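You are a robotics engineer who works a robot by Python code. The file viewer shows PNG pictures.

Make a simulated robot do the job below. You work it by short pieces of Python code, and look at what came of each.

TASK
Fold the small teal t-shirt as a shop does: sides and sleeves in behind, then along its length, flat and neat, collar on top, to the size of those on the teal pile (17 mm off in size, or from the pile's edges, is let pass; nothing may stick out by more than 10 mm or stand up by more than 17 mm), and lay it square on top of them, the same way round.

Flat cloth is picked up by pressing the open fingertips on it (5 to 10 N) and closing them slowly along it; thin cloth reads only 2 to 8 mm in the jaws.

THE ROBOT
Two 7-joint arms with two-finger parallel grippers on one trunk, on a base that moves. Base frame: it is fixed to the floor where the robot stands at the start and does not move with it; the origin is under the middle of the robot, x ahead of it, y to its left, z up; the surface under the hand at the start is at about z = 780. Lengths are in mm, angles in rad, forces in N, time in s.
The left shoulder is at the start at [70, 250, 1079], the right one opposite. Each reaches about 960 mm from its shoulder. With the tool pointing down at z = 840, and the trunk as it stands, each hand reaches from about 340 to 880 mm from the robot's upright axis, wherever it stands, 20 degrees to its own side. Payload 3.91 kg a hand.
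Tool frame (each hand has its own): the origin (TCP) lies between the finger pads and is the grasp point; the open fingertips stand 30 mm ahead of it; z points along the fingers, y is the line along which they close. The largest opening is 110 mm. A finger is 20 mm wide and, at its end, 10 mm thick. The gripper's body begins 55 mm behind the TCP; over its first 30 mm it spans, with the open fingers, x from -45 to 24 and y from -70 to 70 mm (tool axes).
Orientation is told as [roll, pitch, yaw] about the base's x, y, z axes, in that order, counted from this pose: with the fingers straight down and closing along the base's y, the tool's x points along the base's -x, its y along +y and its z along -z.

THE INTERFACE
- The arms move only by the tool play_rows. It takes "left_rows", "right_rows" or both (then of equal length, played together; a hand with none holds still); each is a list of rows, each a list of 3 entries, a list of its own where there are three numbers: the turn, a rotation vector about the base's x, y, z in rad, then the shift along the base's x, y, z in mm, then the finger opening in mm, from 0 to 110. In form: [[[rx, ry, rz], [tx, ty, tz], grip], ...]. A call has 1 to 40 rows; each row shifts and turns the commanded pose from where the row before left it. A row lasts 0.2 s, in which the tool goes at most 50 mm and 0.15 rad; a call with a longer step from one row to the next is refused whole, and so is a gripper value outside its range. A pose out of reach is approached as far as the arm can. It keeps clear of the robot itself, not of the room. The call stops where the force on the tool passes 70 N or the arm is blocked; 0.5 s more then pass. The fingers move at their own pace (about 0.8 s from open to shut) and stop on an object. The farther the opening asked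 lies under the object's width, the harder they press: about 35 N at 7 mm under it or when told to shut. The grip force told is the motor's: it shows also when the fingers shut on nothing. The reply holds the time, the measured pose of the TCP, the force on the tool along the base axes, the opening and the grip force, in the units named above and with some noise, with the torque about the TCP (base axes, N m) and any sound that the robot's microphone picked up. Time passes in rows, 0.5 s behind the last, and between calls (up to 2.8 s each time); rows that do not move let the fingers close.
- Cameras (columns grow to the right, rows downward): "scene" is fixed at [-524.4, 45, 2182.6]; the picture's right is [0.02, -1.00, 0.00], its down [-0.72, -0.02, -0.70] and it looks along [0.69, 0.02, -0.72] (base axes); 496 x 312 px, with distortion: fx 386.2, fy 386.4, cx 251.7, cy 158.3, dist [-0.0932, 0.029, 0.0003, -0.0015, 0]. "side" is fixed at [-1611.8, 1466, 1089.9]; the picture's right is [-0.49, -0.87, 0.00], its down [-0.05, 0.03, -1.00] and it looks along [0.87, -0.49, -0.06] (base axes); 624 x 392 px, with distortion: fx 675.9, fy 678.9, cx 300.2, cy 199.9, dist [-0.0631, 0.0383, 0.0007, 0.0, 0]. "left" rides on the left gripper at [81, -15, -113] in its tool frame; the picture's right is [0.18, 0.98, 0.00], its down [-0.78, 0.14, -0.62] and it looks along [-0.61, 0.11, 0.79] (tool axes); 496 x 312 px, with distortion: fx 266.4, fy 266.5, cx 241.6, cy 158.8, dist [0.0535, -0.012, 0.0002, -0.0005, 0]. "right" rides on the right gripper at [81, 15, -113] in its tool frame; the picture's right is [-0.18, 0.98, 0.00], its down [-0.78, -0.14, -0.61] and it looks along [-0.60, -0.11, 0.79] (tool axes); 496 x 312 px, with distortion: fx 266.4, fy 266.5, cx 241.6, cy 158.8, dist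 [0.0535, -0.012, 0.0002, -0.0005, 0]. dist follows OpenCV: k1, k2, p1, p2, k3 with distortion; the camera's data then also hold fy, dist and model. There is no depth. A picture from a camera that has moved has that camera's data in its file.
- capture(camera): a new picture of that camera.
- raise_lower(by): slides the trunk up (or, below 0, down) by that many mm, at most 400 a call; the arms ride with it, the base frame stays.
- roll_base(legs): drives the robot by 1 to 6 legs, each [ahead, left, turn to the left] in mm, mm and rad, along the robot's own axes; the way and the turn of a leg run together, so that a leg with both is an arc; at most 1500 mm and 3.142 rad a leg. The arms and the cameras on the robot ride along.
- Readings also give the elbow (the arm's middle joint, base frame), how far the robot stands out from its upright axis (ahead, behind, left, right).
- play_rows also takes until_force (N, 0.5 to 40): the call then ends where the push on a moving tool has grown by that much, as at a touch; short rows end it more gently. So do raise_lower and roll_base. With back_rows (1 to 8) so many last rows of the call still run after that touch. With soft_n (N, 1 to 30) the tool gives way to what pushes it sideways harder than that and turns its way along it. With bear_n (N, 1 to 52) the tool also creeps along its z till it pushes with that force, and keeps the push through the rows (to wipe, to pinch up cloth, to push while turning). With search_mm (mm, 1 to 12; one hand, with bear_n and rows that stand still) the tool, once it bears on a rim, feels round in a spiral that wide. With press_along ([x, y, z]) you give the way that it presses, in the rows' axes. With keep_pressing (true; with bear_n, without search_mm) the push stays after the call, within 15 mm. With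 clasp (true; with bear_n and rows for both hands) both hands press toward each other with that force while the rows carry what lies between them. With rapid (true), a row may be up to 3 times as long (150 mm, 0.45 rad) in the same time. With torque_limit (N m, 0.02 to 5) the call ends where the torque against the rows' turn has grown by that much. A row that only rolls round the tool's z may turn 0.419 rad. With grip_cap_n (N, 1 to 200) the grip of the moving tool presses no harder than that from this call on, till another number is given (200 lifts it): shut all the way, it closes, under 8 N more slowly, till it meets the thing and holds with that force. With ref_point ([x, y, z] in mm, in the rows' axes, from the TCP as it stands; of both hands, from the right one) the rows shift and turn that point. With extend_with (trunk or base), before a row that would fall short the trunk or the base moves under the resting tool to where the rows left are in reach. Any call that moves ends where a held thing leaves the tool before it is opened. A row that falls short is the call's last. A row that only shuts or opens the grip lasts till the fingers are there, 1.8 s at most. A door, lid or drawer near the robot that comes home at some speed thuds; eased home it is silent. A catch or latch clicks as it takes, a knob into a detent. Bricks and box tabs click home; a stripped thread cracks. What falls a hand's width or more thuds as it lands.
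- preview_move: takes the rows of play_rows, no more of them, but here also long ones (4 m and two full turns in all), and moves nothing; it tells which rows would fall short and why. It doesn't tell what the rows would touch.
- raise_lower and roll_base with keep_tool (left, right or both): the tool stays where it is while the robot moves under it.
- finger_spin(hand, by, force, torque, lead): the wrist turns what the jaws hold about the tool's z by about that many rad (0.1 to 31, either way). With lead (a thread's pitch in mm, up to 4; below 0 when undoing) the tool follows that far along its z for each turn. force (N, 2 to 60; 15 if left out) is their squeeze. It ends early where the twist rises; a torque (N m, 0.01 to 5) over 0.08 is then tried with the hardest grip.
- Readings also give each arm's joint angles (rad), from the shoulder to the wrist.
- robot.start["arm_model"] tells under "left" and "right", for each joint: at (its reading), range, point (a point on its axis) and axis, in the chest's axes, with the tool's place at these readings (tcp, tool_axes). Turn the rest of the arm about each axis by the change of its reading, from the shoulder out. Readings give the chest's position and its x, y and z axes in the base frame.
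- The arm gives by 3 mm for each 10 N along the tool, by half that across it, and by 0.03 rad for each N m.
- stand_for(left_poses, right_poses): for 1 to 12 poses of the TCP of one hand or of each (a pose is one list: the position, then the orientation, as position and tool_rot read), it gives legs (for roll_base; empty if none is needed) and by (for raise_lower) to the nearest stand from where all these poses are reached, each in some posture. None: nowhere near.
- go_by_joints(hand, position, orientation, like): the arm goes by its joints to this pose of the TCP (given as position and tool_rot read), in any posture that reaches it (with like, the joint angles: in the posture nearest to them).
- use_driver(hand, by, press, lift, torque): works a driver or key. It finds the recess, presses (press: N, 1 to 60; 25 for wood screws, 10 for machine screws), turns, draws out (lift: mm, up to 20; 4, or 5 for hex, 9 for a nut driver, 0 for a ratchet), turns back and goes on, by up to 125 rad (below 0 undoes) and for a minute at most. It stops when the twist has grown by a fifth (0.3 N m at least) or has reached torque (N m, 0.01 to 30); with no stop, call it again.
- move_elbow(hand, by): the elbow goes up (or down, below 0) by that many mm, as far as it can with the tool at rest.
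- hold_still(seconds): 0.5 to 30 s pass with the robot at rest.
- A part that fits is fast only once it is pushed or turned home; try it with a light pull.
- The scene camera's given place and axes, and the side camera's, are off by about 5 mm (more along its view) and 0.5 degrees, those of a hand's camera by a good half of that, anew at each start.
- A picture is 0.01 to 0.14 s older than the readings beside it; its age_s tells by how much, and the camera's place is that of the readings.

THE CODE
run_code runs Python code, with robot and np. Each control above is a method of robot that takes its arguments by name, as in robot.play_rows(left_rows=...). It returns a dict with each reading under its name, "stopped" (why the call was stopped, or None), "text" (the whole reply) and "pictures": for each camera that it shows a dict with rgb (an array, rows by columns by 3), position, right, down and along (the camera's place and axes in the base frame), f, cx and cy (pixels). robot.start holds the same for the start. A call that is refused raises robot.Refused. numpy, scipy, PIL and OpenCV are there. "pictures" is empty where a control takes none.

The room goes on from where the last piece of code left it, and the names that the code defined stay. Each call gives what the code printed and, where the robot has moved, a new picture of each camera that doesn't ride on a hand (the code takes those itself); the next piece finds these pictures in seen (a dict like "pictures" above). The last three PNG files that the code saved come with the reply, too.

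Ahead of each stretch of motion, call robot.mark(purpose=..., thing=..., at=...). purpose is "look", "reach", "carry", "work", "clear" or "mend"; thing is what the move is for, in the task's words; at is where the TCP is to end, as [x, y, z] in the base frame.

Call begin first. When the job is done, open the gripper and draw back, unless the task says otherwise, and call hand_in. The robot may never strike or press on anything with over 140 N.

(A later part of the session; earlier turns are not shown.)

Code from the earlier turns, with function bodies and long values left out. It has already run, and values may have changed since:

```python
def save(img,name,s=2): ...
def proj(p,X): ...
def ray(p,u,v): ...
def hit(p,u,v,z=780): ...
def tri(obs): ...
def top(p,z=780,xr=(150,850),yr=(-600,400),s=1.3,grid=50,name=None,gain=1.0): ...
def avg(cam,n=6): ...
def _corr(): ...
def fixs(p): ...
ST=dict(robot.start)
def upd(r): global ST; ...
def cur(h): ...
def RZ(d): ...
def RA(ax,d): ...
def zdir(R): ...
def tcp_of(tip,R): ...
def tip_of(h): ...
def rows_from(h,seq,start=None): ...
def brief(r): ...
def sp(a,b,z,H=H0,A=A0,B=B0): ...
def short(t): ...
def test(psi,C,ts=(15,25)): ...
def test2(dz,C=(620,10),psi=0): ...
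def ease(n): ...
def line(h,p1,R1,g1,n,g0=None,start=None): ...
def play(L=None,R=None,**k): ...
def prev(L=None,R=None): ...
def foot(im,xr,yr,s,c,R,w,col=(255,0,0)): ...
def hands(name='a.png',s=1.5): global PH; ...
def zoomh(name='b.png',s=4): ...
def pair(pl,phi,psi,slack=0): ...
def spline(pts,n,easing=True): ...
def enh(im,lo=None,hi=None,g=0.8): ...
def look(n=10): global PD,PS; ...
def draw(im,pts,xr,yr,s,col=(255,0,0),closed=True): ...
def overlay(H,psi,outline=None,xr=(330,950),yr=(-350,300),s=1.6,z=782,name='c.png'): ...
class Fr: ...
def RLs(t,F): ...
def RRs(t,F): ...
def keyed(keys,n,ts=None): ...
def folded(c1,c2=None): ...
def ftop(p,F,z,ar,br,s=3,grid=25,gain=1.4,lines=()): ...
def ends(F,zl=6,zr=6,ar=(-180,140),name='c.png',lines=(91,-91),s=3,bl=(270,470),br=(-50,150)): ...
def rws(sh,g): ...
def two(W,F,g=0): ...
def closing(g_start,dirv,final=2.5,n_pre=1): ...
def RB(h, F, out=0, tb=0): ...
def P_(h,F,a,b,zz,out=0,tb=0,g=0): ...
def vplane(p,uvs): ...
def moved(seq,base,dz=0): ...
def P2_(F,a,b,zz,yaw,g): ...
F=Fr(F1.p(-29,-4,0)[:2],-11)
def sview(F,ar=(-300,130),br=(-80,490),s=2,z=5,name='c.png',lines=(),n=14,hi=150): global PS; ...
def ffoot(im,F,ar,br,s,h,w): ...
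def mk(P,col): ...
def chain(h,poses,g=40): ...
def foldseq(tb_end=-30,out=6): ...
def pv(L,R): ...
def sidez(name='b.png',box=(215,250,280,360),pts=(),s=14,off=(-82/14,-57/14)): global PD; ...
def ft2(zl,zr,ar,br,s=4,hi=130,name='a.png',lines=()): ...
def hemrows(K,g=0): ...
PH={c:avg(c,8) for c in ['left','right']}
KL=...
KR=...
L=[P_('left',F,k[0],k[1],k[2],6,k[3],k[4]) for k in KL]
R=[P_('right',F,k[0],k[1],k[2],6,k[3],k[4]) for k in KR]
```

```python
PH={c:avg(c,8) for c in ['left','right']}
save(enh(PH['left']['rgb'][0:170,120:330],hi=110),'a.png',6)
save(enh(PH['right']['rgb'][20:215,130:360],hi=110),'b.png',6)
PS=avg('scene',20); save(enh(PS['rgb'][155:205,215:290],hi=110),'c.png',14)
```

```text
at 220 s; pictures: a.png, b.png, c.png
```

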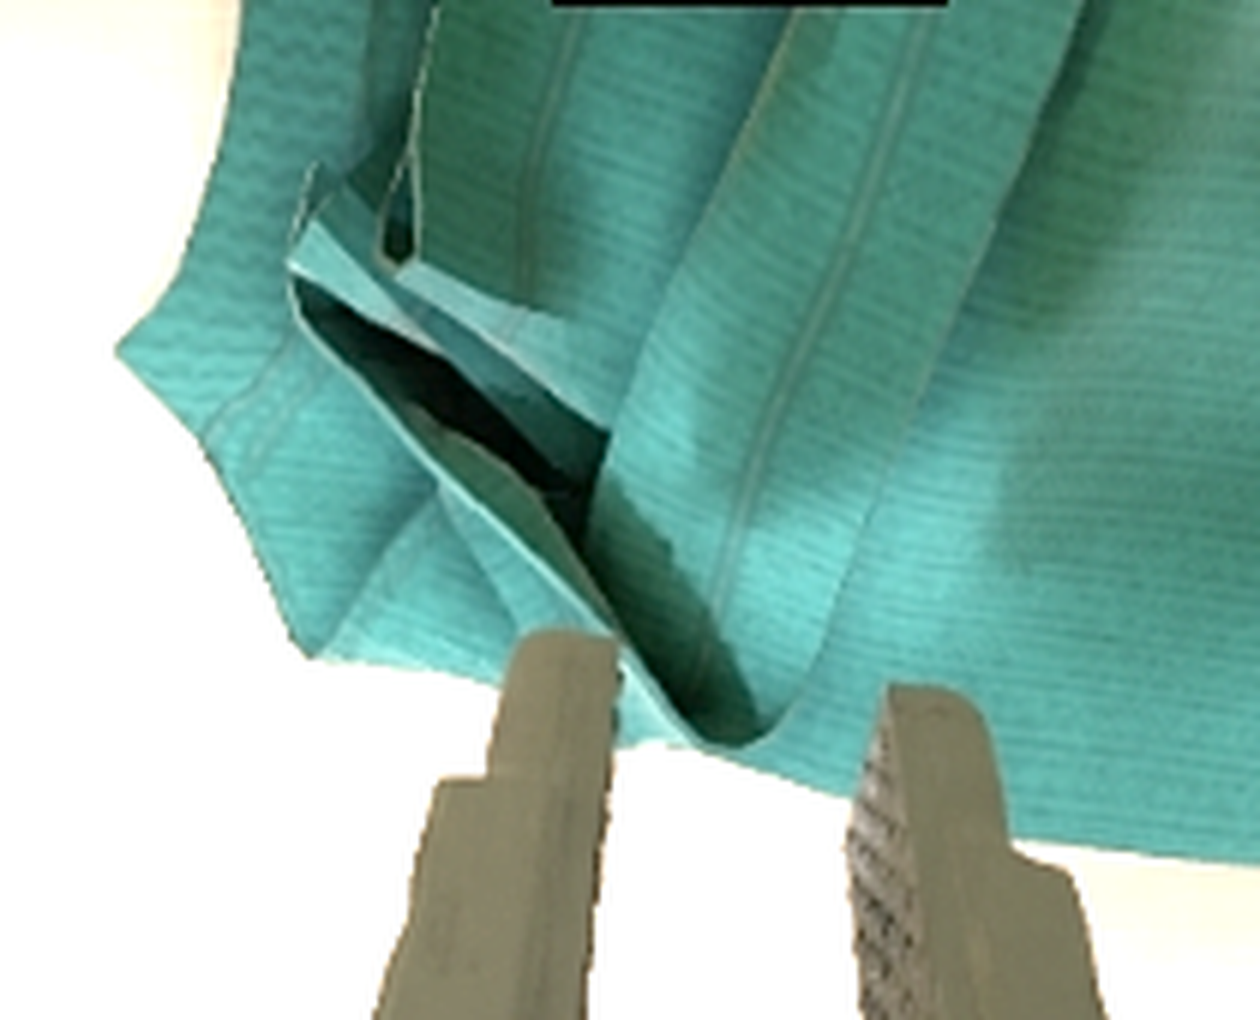

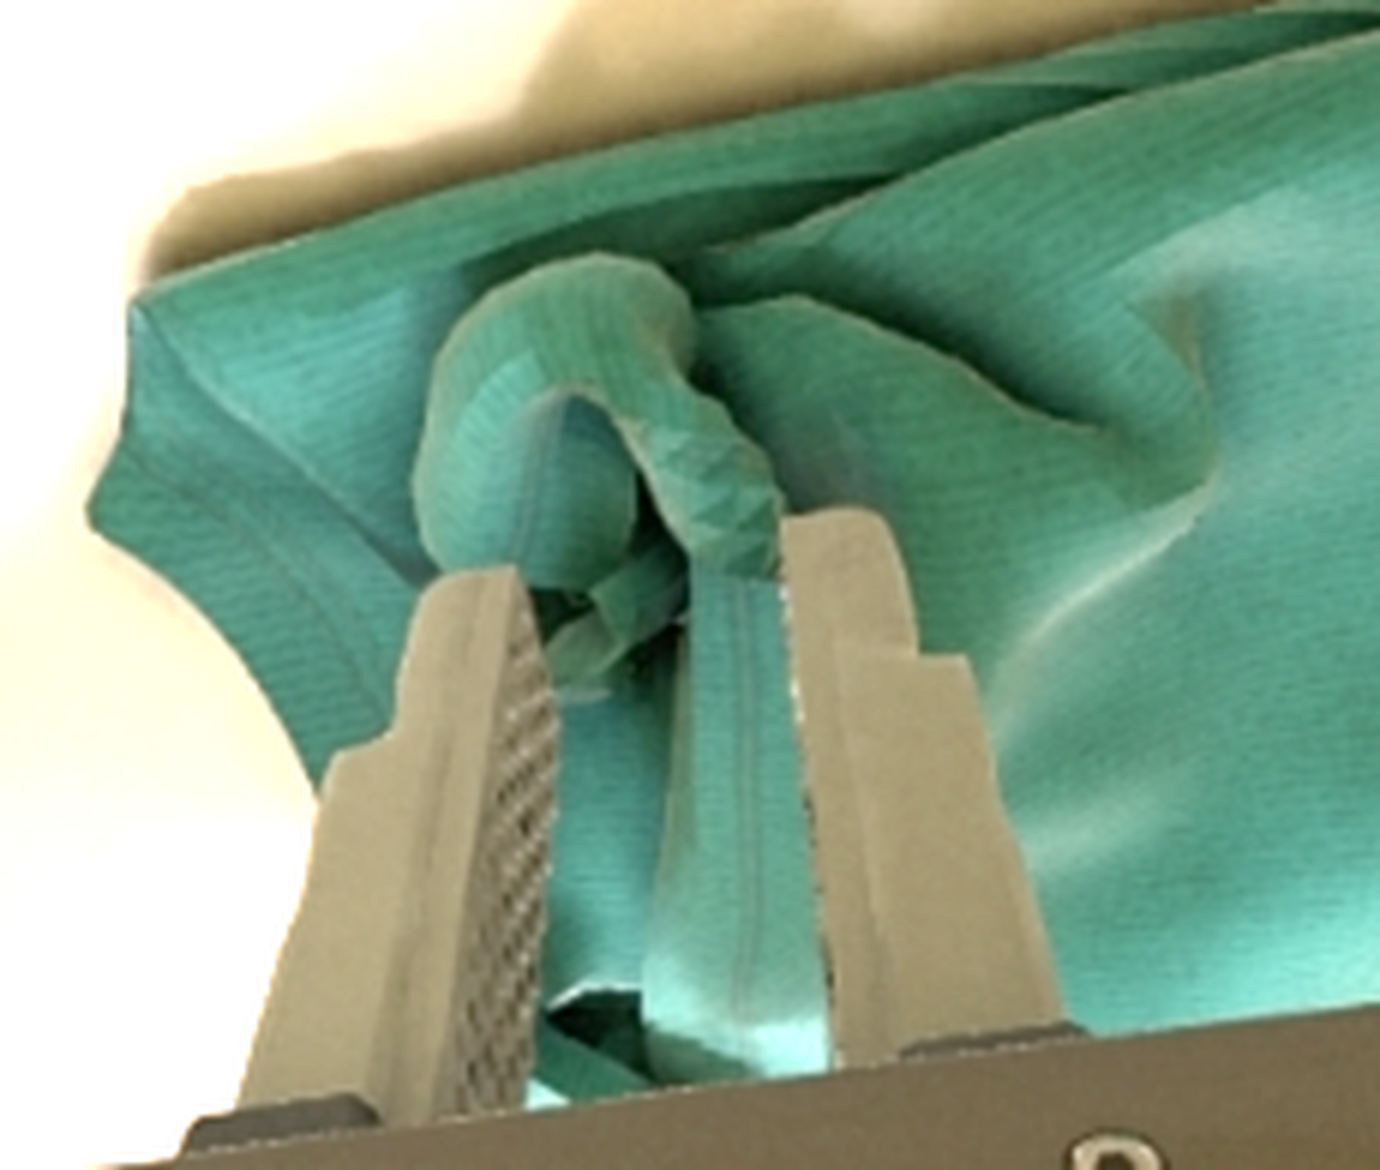

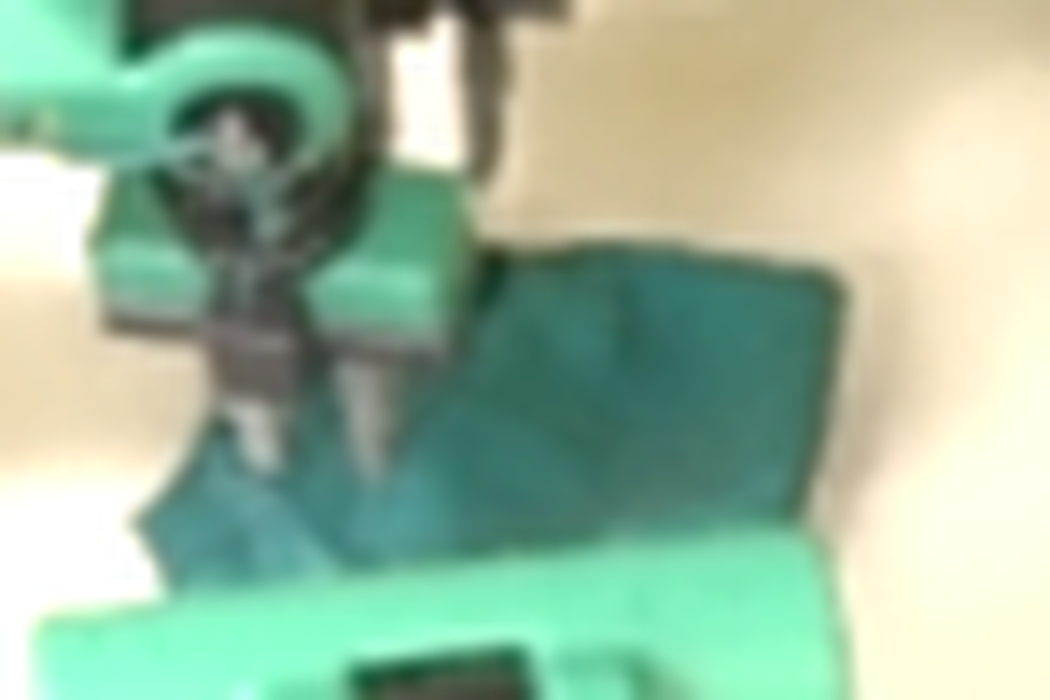

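```python
PH_a=PH
def PRr(h,a,b,zz,tb,g,out=8):
    # pose given by the rear (-b) finger's inner tip corner
    S=RB(h,F,out,tb); y=S.apply([0,1,0]) if False else RZ(F.psi).apply(RA([1,0,0],tb).apply([0,1,0]))
    return (tcp_of(F.p(a,b,zz)+y*g/2,S),S,g)
robot.mark(purpose='mend',thing='turned-back hem of the small teal t-shirt',at=PRr('left',-108,395,20,10,60)[0].round().tolist())
pl=PRr('left',-108,298,62,20,60); pr=PRr('right',10,298,62,20,60)
L=line('left',pl[0],pl[1],60,6); R=line('right',pr[0],pr[1],60,6)
if prev(L,R):
    r=play(L,R)
    PH={c:avg(c,8) for c in ['left','right']}; PH_b=PH
    save(enh(PH['left']['rgb'][0:200,40:340],hi=110),'a.png',5)
    save(enh(PH['right']['rgb'][0:215,60:360],hi=110),'b.png',5)
    sidez('c.png',box=(205,250,280,360))
```

```text
every row is in reach
stopped: None clock 222.2
left [583.9, 84.3, 880.3] [-20.3   7.6 166. ] F [0.0, 0.1, -0.3] w 59.9 gf 0.1
right [708.5, 59.8, 879.8] [-20.2  -7.4 171.8] F [0.1, 0.3, 0.3] w 59.9 gf 0.0
at 222 s; pictures: scene, side, a.png, b.png, c.png
```

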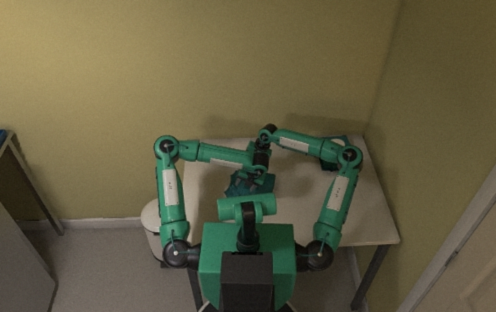

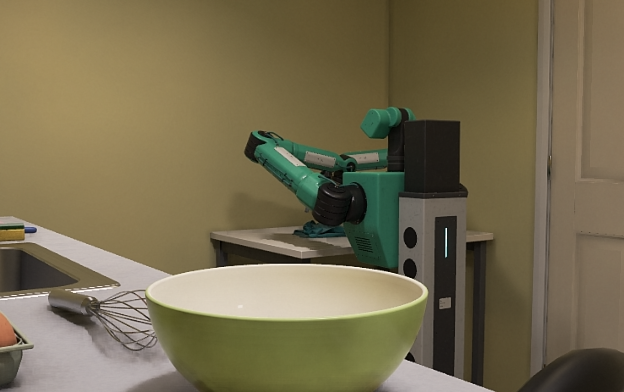

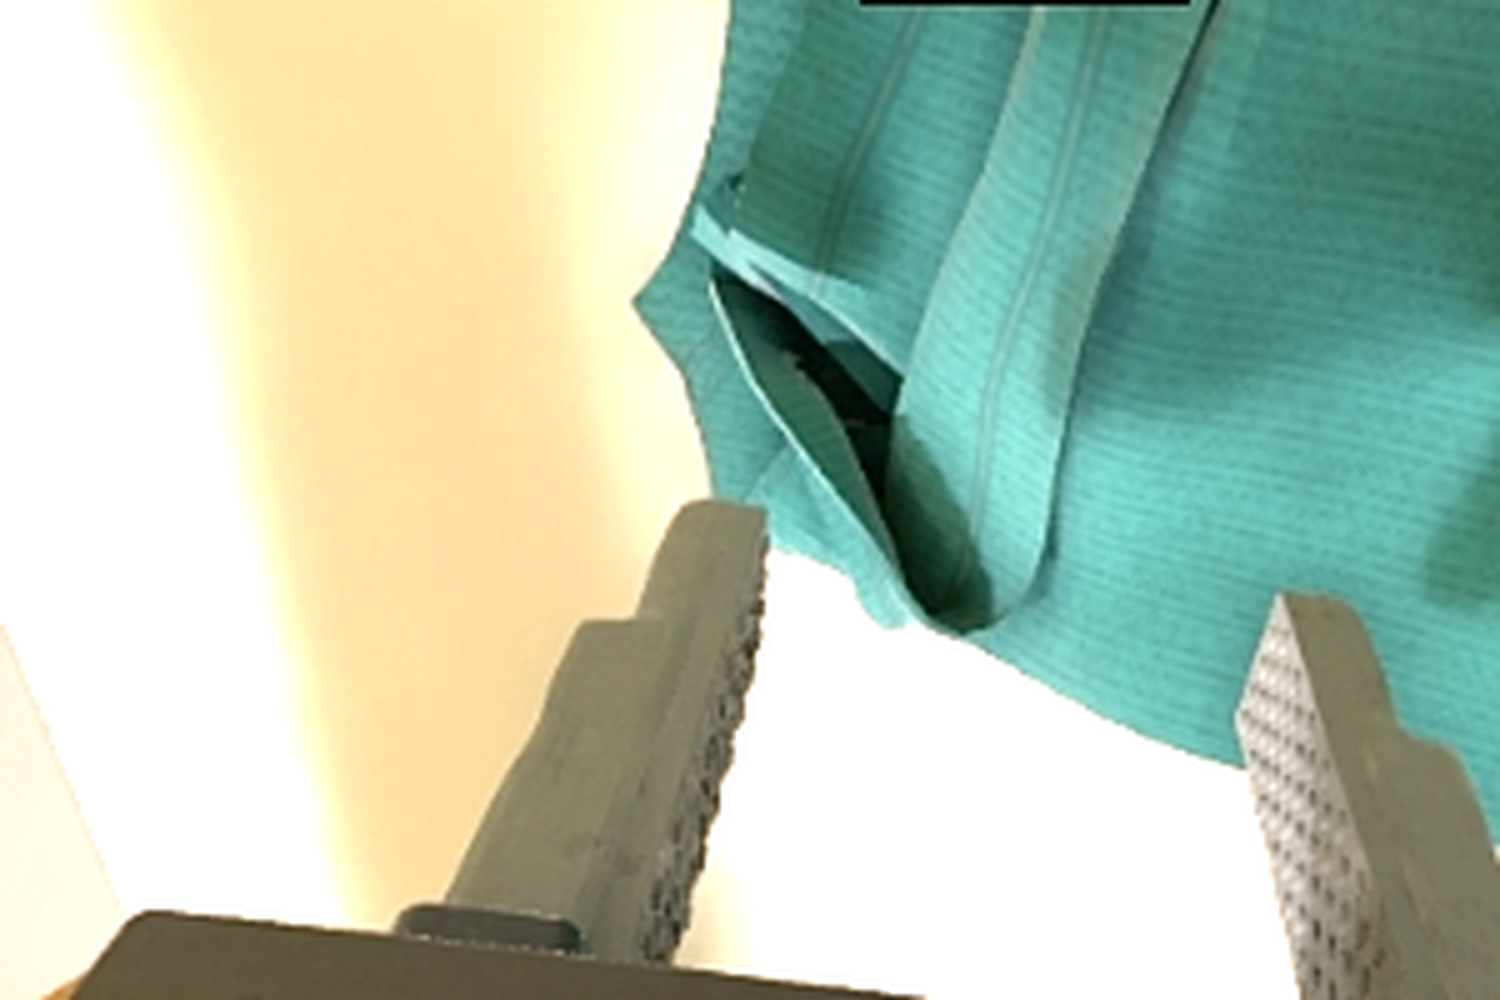

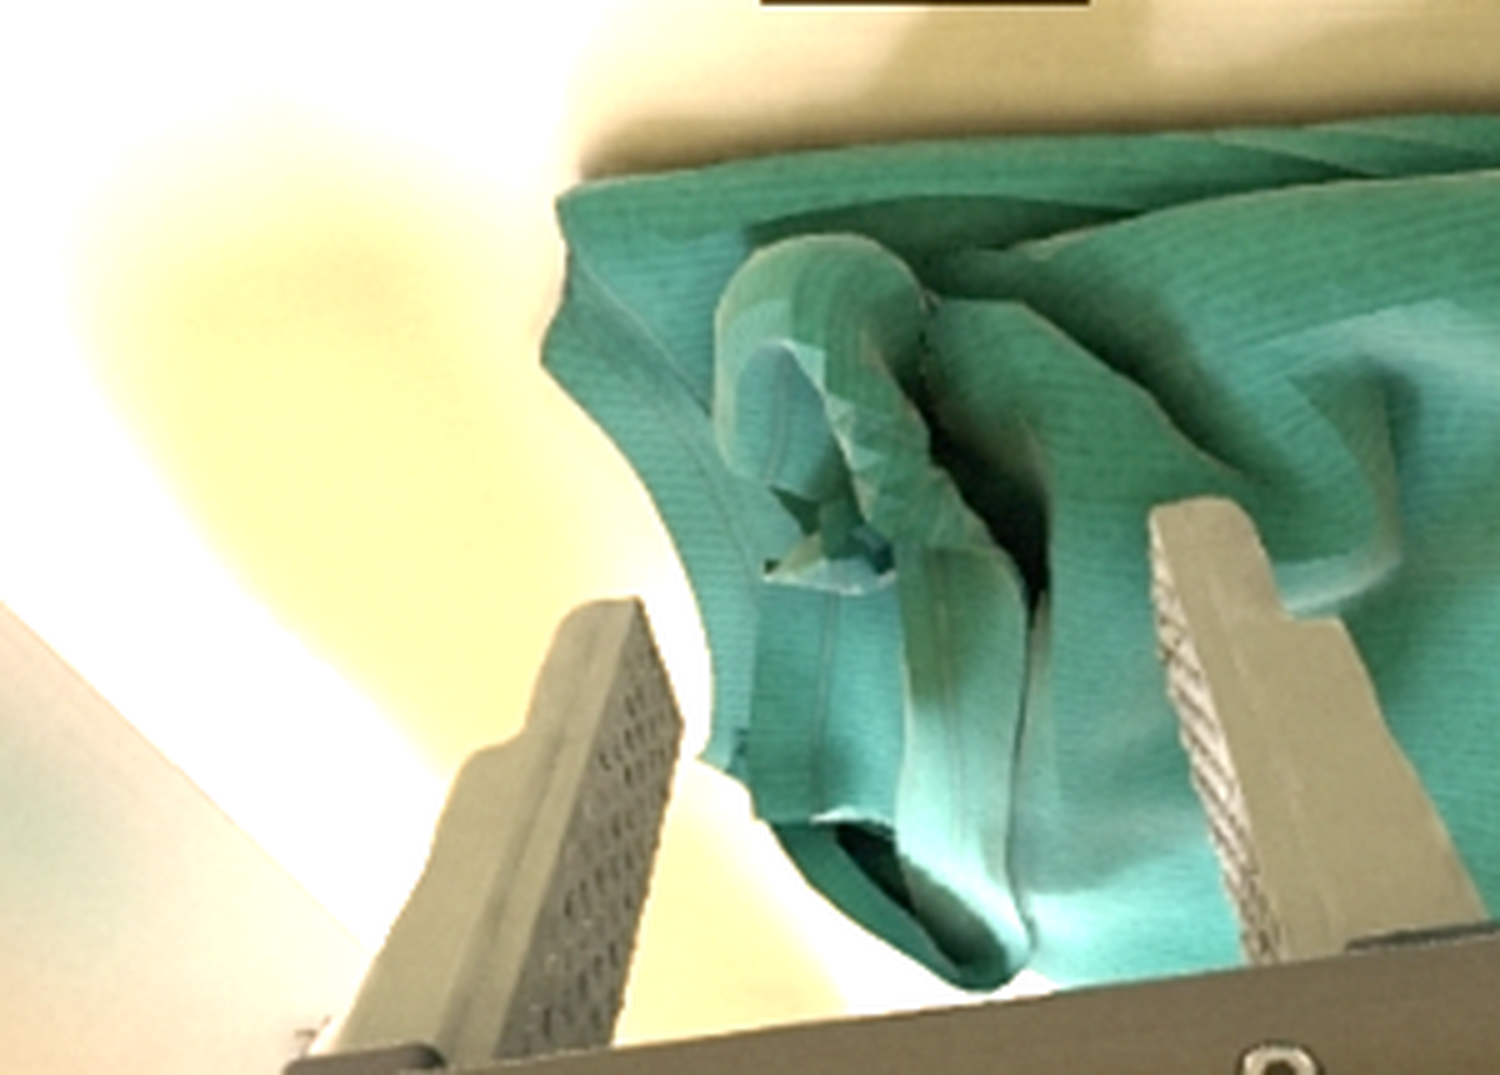

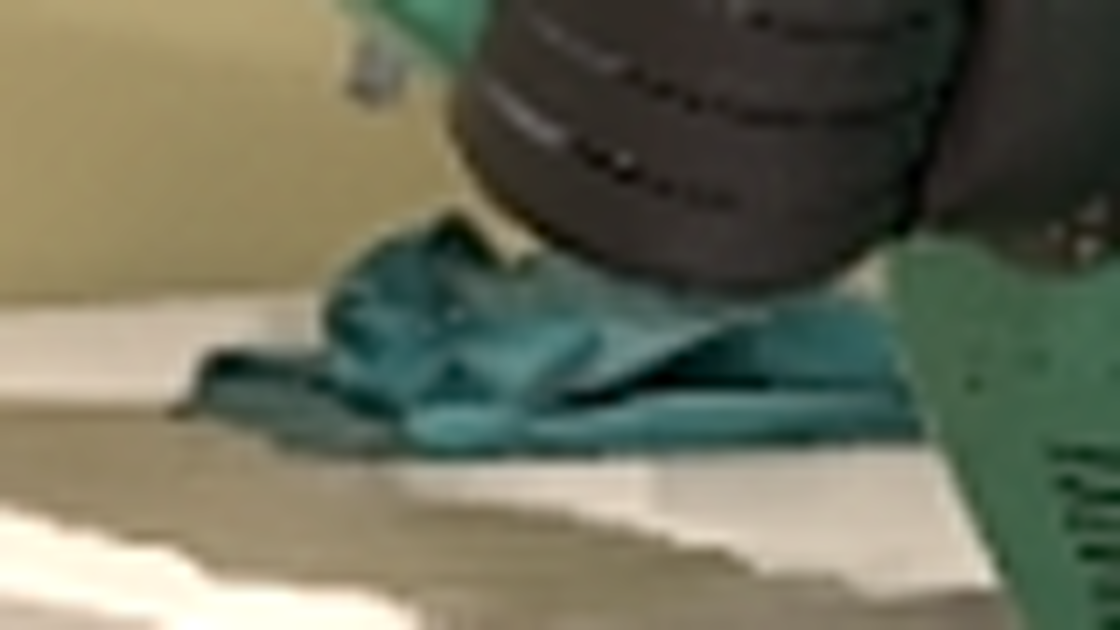

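```python
def uvz(pt,c0,r0,s): return (c0+(pt[0]+.5)/s-.5, r0+(pt[1]+.5)/s-.5)
def tri2(p1,u1,p2,u2):
    A_=np.zeros((3,3));b_=np.zeros(3); ds=[]
    for p,u in ((p1,u1),(p2,u2)):
        d=np.array(ray(p,*u)).ravel()[-3:]; d=d/np.linalg.norm(d); M=np.eye(3)-np.outer(d,d); A_+=M; b_+=M@np.array(p['position']); ds.append((M,np.array(p['position'])))
    X=np.linalg.solve(A_,b_); return F.ab(X), round(float(np.linalg.norm(ds[0][0]@(X-ds[0][1]))),1)
```

```text
at 222 s; pictures: none, as the robot has not moved
```

```python
fl={'tip':((118,350),(635,300)),'U':((735,750),(960,635)),'wallend':((292,272),(712,285)),'backhem':((410,262),(733,235)),'edge near':((830,650),(1045,560)),'hinge':((595,480),(895,410)),'edge mid':((1050,100),(1185,80)),'hinge mid':((780,50),(1020,60))}
for k,(a,b) in fl.items(): print('L',k,tri2(PH_a['left'],uvz(a,120,0,6),PH_b['left'],uvz(b,40,0,5)))
fr={'tip':((90,520),(542,360)),'shoulder':((135,297),(557,200)),'arch':((570,392),(785,342)),'outer':((600,255),(830,235)),'edge':((780,580),(995,552)),'hinge':((690,570),(900,550)),'bulge':((1215,480),(1400,560)),'ridge':((800,297),(1020,305)),'bulge2':((1190,290),(1385,375))}
for k,(a,b) in fr.items(): print('R',k,tri2(PH_a['right'],uvz(a,130,20,6),PH_b['right'],uvz(b,60,0,5)))
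```

```text
L tip (array([-102.8,  422.3,    2.5]), 0.8)
L U (array([-131.1,  343.2,   35.5]), 0.3)
L wallend (array([-91.1, 400.6,  14.5]), 2.3)
L backhem (array([-81.7, 386.5,  35. ]), 0.1)
L edge near (array([-117.5,  333.1,   31.5]), 0.8)
L hinge (array([-104. ,  363.9,   21.8]), 0.7)
L edge mid (array([-53.7, 325.4,  40.3]), 2.3)
L hinge mid (array([-55.1, 350.9,  26.1]), 1.9)
R tip (array([  2.4, 422.5,   1.2]), 0.4)
R shoulder (array([ 33.9, 401.5,   8.1]), 0.5)
R arch (array([ 26.6, 350.8,  39.1]), 0.1)
R outer (array([ 37.4, 344.5,  31.4]), 0.0)
R edge (array([-14.1, 330.2,  27.1]), 1.2)
R hinge (array([ -4.8, 341.3,  37.1]), 3.0)
R bulge (array([-16.3, 270.6,  21.9]), 0.9)
R ridge (array([ 23.4, 322.6,  23.1]), 0.1)
R bulge2 (array([ 11.4, 274.9,  20.1]), 0.3)
at 222 s; pictures: none, as the robot has not moved
```

```python
KL=keyed([[-108,298,62,20],[-108,312,34,20],[-108,324,20,20],[-108,338,20,20],[-108,348,29,18],[-109,364,35,15],[-111,382,30,10],[-113,390,20,6]],18,[0,.16,.3,.42,.54,.7,.86,1])
KR=keyed([[10,298,62,20],[10,310,34,20],[10,320,21,20],[10,334,21,20],[11,346,28,18],[12,362,32,15],[13,379,27,10],[14,386,19,6]],18,[0,.16,.3,.42,.54,.7,.86,1])
L=[PRr('left',*k,60) for k in KL]; R=[PRr('right',*k,60) for k in KR]
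def hz(l=(0,200,60,420),r=(0,215,60,420),s=4):
    global PH
    PH={c:avg(c,6) for c in ['left','right']}
    save(enh(PH['left']['rgb'][l[0]:l[1],l[2]:l[3]],hi=110),'a.png',s)
    save(enh(PH['right']['rgb'][r[0]:r[1],r[2]:r[3]],hi=110),'b.png',s)
if prev(L,R):
    r=play(L,R); hz((0,200,100,496),(0,215,100,496),3.7); sidez('c.png',box=(205,250,280,360))
```

```text
every row is in reach
stopped: None clock 226.3
left [598.8, 185.1, 833.0] [ -6.2   8.1 168.1] F [-0.1, 0.0, -0.2] w 59.9 gf 0.1
right [731.1, 155.9, 832.0] [ -6.3  -7.7 170.1] F [0.1, 0.1, 0.5] w 59.9 gf 0.1
at 226 s; pictures: scene, side, a.png, b.png, c.png
```

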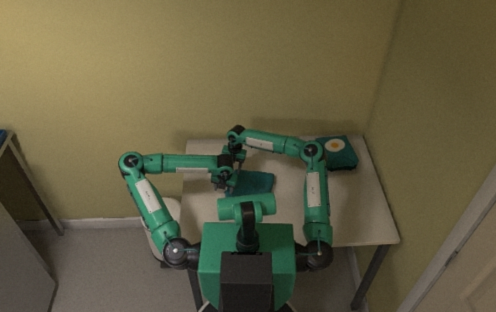

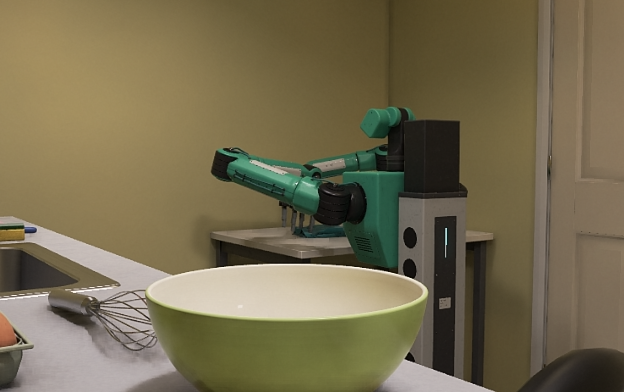

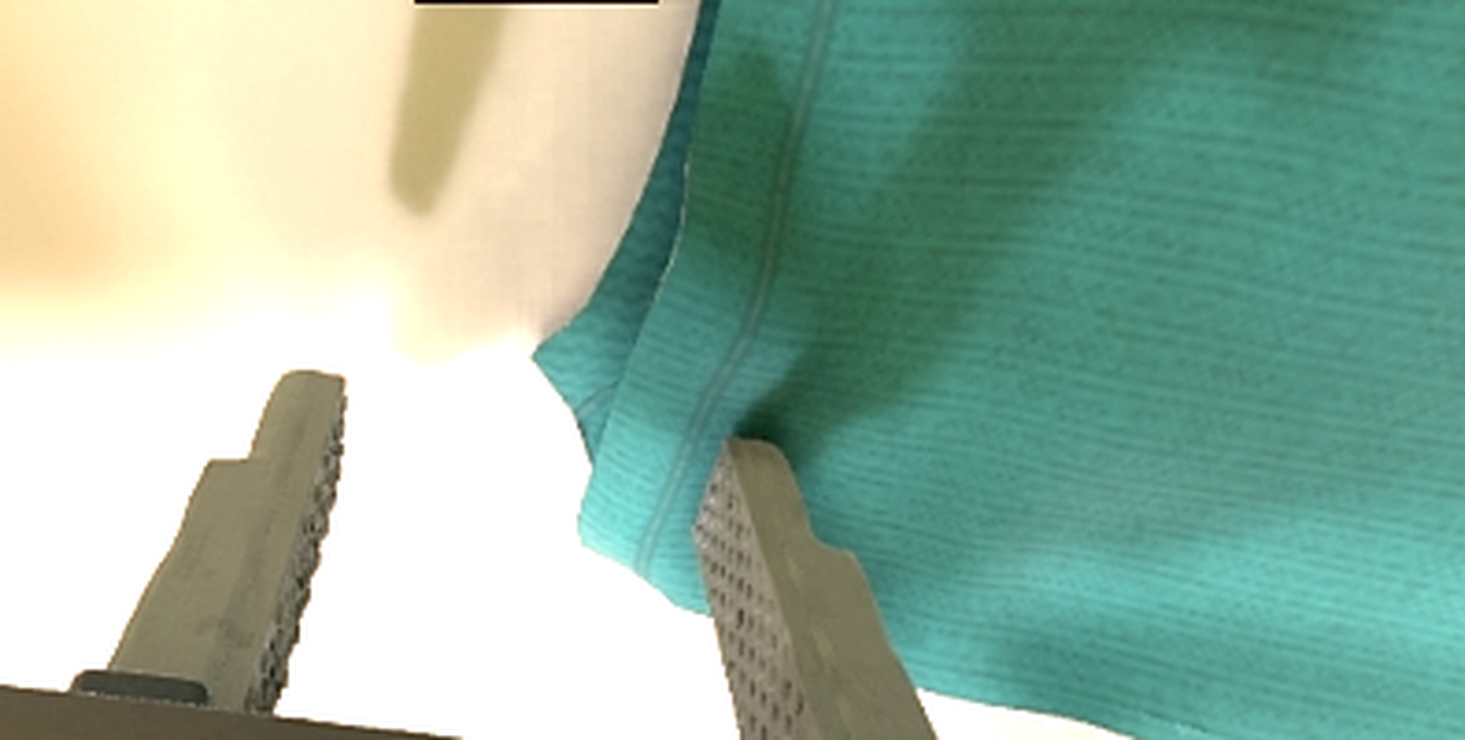

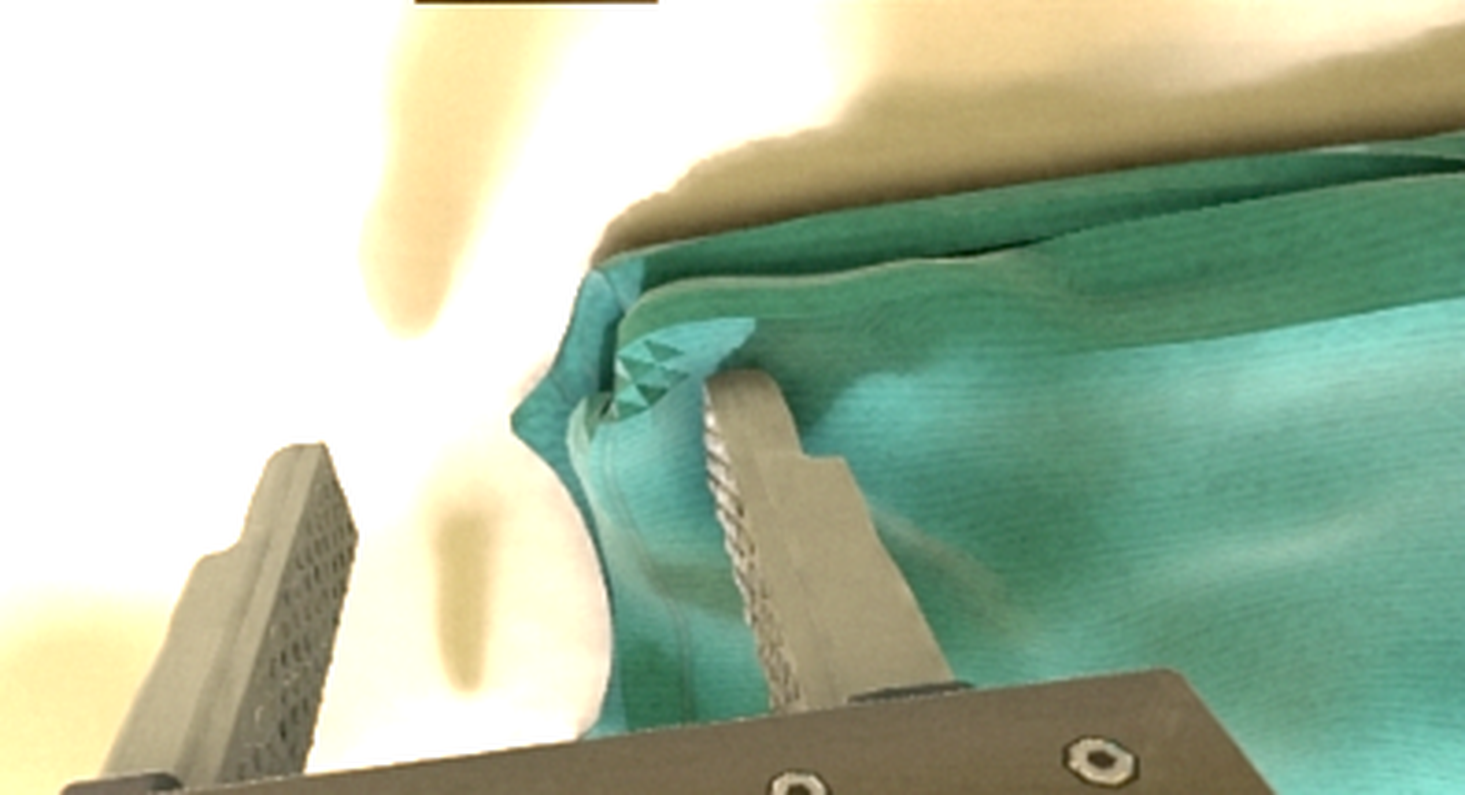

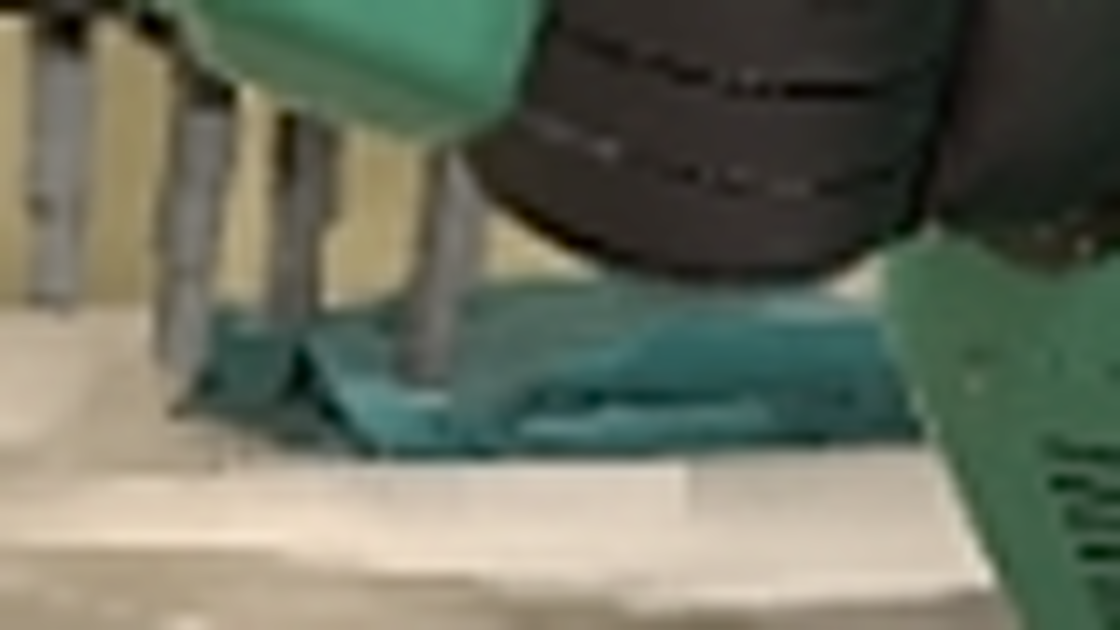

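```python
robot.mark(purpose='work',thing='hem of the small teal t-shirt (press it flat)',at=PRr('left',-113,390,5,6,60)[0].round().tolist())
L=[PRr('left',-113,390,zz_,6,60) for zz_ in (14,9)]; R=[PRr('right',14,386,zz_,6,60) for zz_ in (13,8)]
r=play(L,R)
rows=[rws([0,0,0],60)]*4
r=upd(robot.play_rows(left_rows=rows,right_rows=rows,bear_n=10)); brief(r)
print([ (h,F.ab(tip_of(h))) for h in ['left','right']])
robot.mark(purpose='reach',thing='fold of the small teal t-shirt',at=P_('left',F,-120,225,8,6,5,50)[0].round().tolist())
tl=F.ab(tip_of('left')); tr=F.ab(tip_of('right'))
KL=keyed([[tl[0],tl[1],tl[2],6,60,8],[-113,tl[1]-3,45,6,60,8],[-116,370,75,5,56,7],[-120,300,85,3,52,6]],9,[0,.3,.62,1])
KR=keyed([[tr[0],tr[1],tr[2],6,60,8],[14,tr[1]-3,45,6,60,8],[15,368,75,5,56,7],[17,300,85,3,52,6]],9,[0,.3,.62,1])
L=[P_('left',F,k[0],k[1],k[2],k[5],k[3],k[4]) for k in KL]; R=[P_('right',F,k[0],k[1],k[2],k[5],k[3],k[4]) for k in KR]
if prev(L,R):
    r=play(L,R); hands('a.png'); PH={c:avg(c,6) for c in ['left','right']}; PH_c=PH
    ft2(18,18,(-170,80),(160,450),s=2.6,name='b.png'); sidez('c.png',box=(205,250,280,360))
```

```text
stopped: None clock 227.4
left [599.2, 185.0, 821.8] [ -5.9   7.7 168.2] F [0.5, 0.2, 1.8] w 59.9 gf 0.0
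right [730.6, 154.3, 821.2] [ -5.6  -8.1 169.5] F [0.1, 0.4, 1.8] w 59.6 gf 0.1
stopped: None clock 228.5
left [599.3, 185.3, 818.7] [ -5.4   7.9 168.2] F [-0.9, -0.2, 9.3] w 59.9 gf 0.0
right [730.4, 155.5, 818.0] [ -5.3  -8.  169.5] F [1.1, -1.1, 9.0] w 59.9 gf 0.3
[('left', array([-112.6,  420.1,    9.1])), ('right', array([ 13.5, 415.9,   8.4]))]
every row is in reach
stopped: None clock 231.7
left [571.2, 70.0, 891.2] [ -3.8   6.  168.7] F [0.2, 0.1, -0.2] w 51.1 gf 0.1
right [710.7, 43.0, 891.1] [ -3.8  -6.3 169.3] F [0.1, 0.2, 0.4] w 53.6 gf 0.1
at 232 s; pictures: scene, side, a.png, b.png, c.png
```

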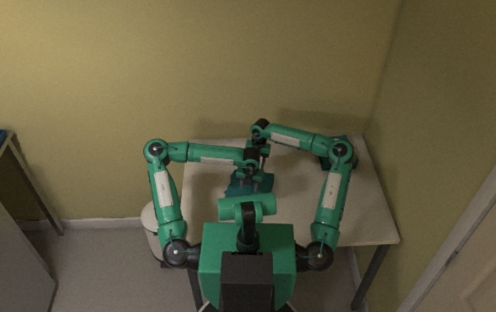

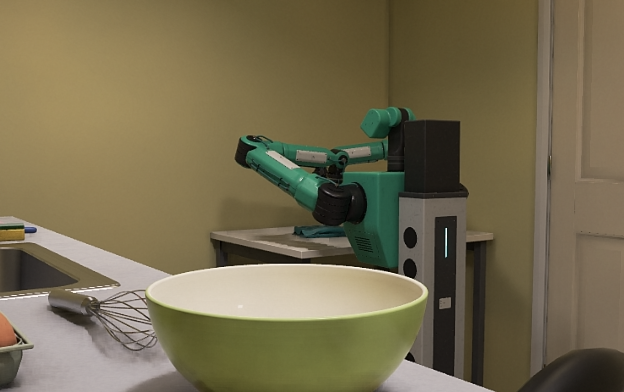

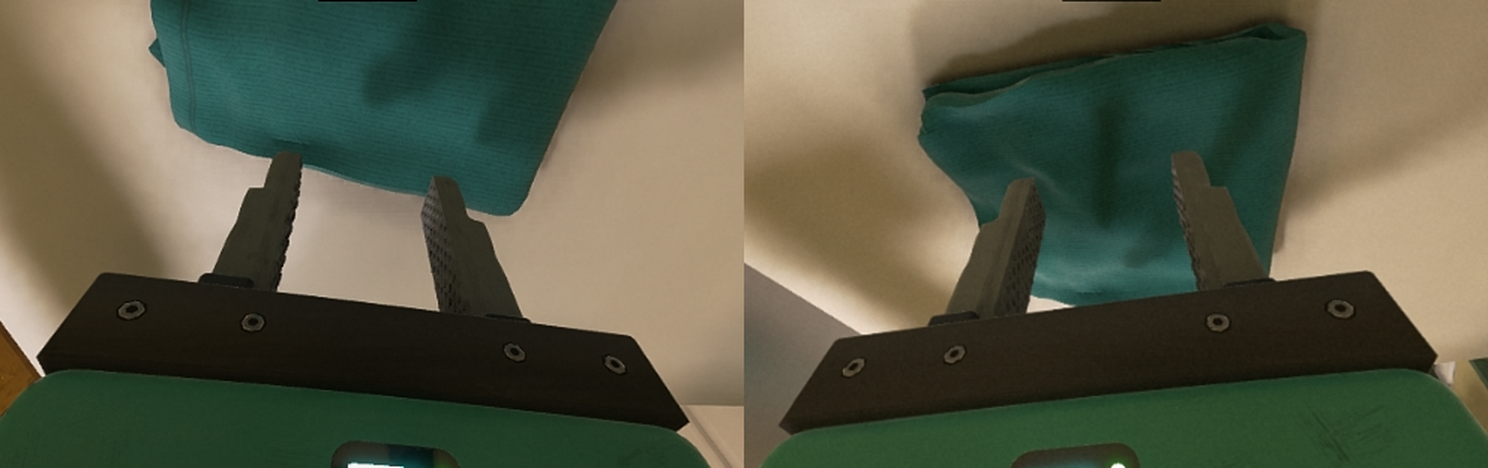

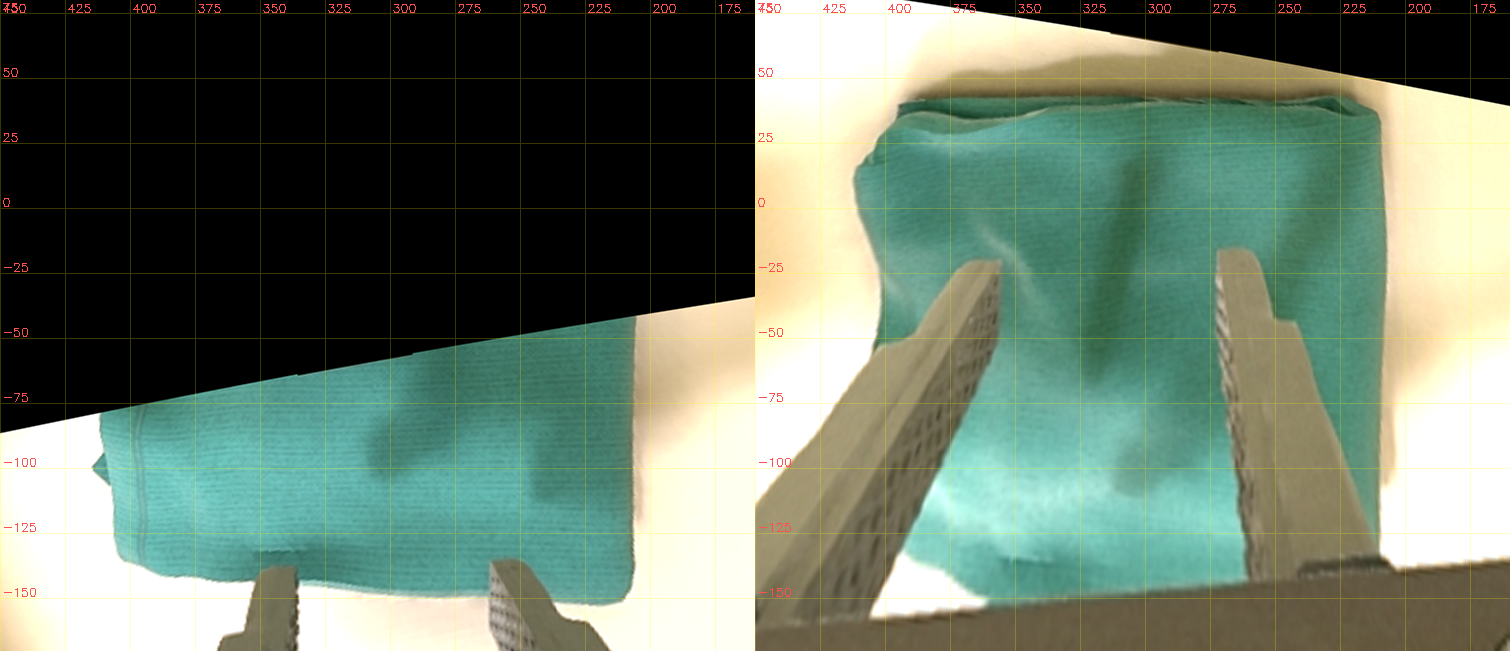

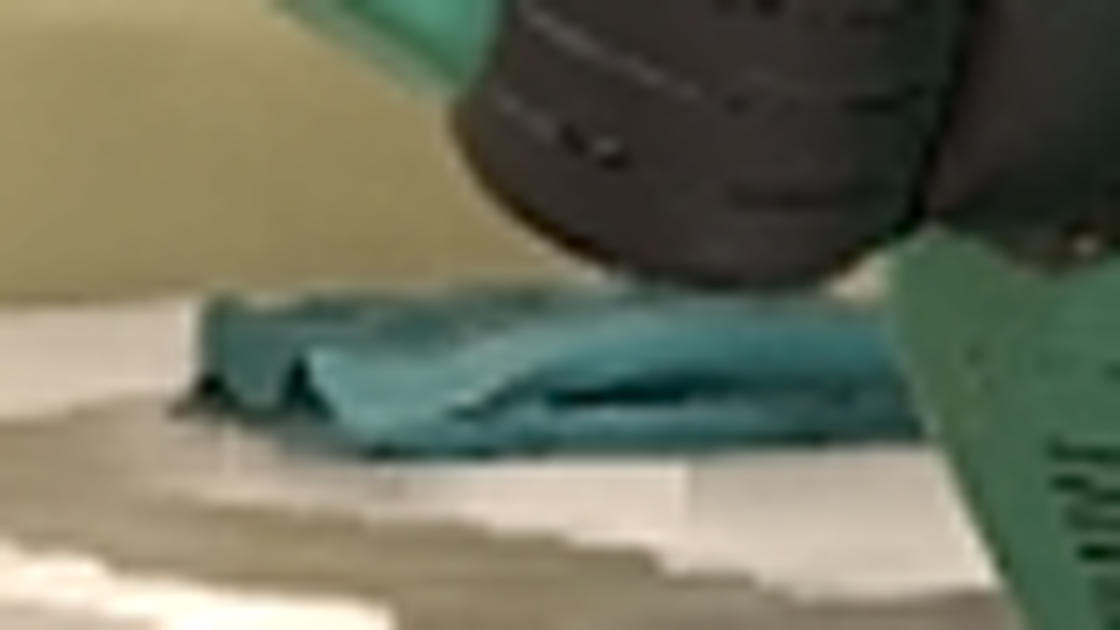

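```python
PS=avg('scene',24)
save(enh(PS['rgb'][110:312,290:496],hi=170),'a.png',6)
q=fixs(PS); q['rgb']=enh(PS['rgb'],hi=170)
top(q,0,(-100,1400),(-900,1200),0.6,100,'b.png')
print(ST['right_elbow'],ST['left_elbow'],ST['stands out'],ST['chest position'])
```

```text
[534.0, -289.0, 1122.9] [536.9, 431.0, 1105.1] [700.0, 290.0, 430.0, 440.0] [126.5, 64.8, 939.1]
at 232 s; pictures: a.png, b.png
```

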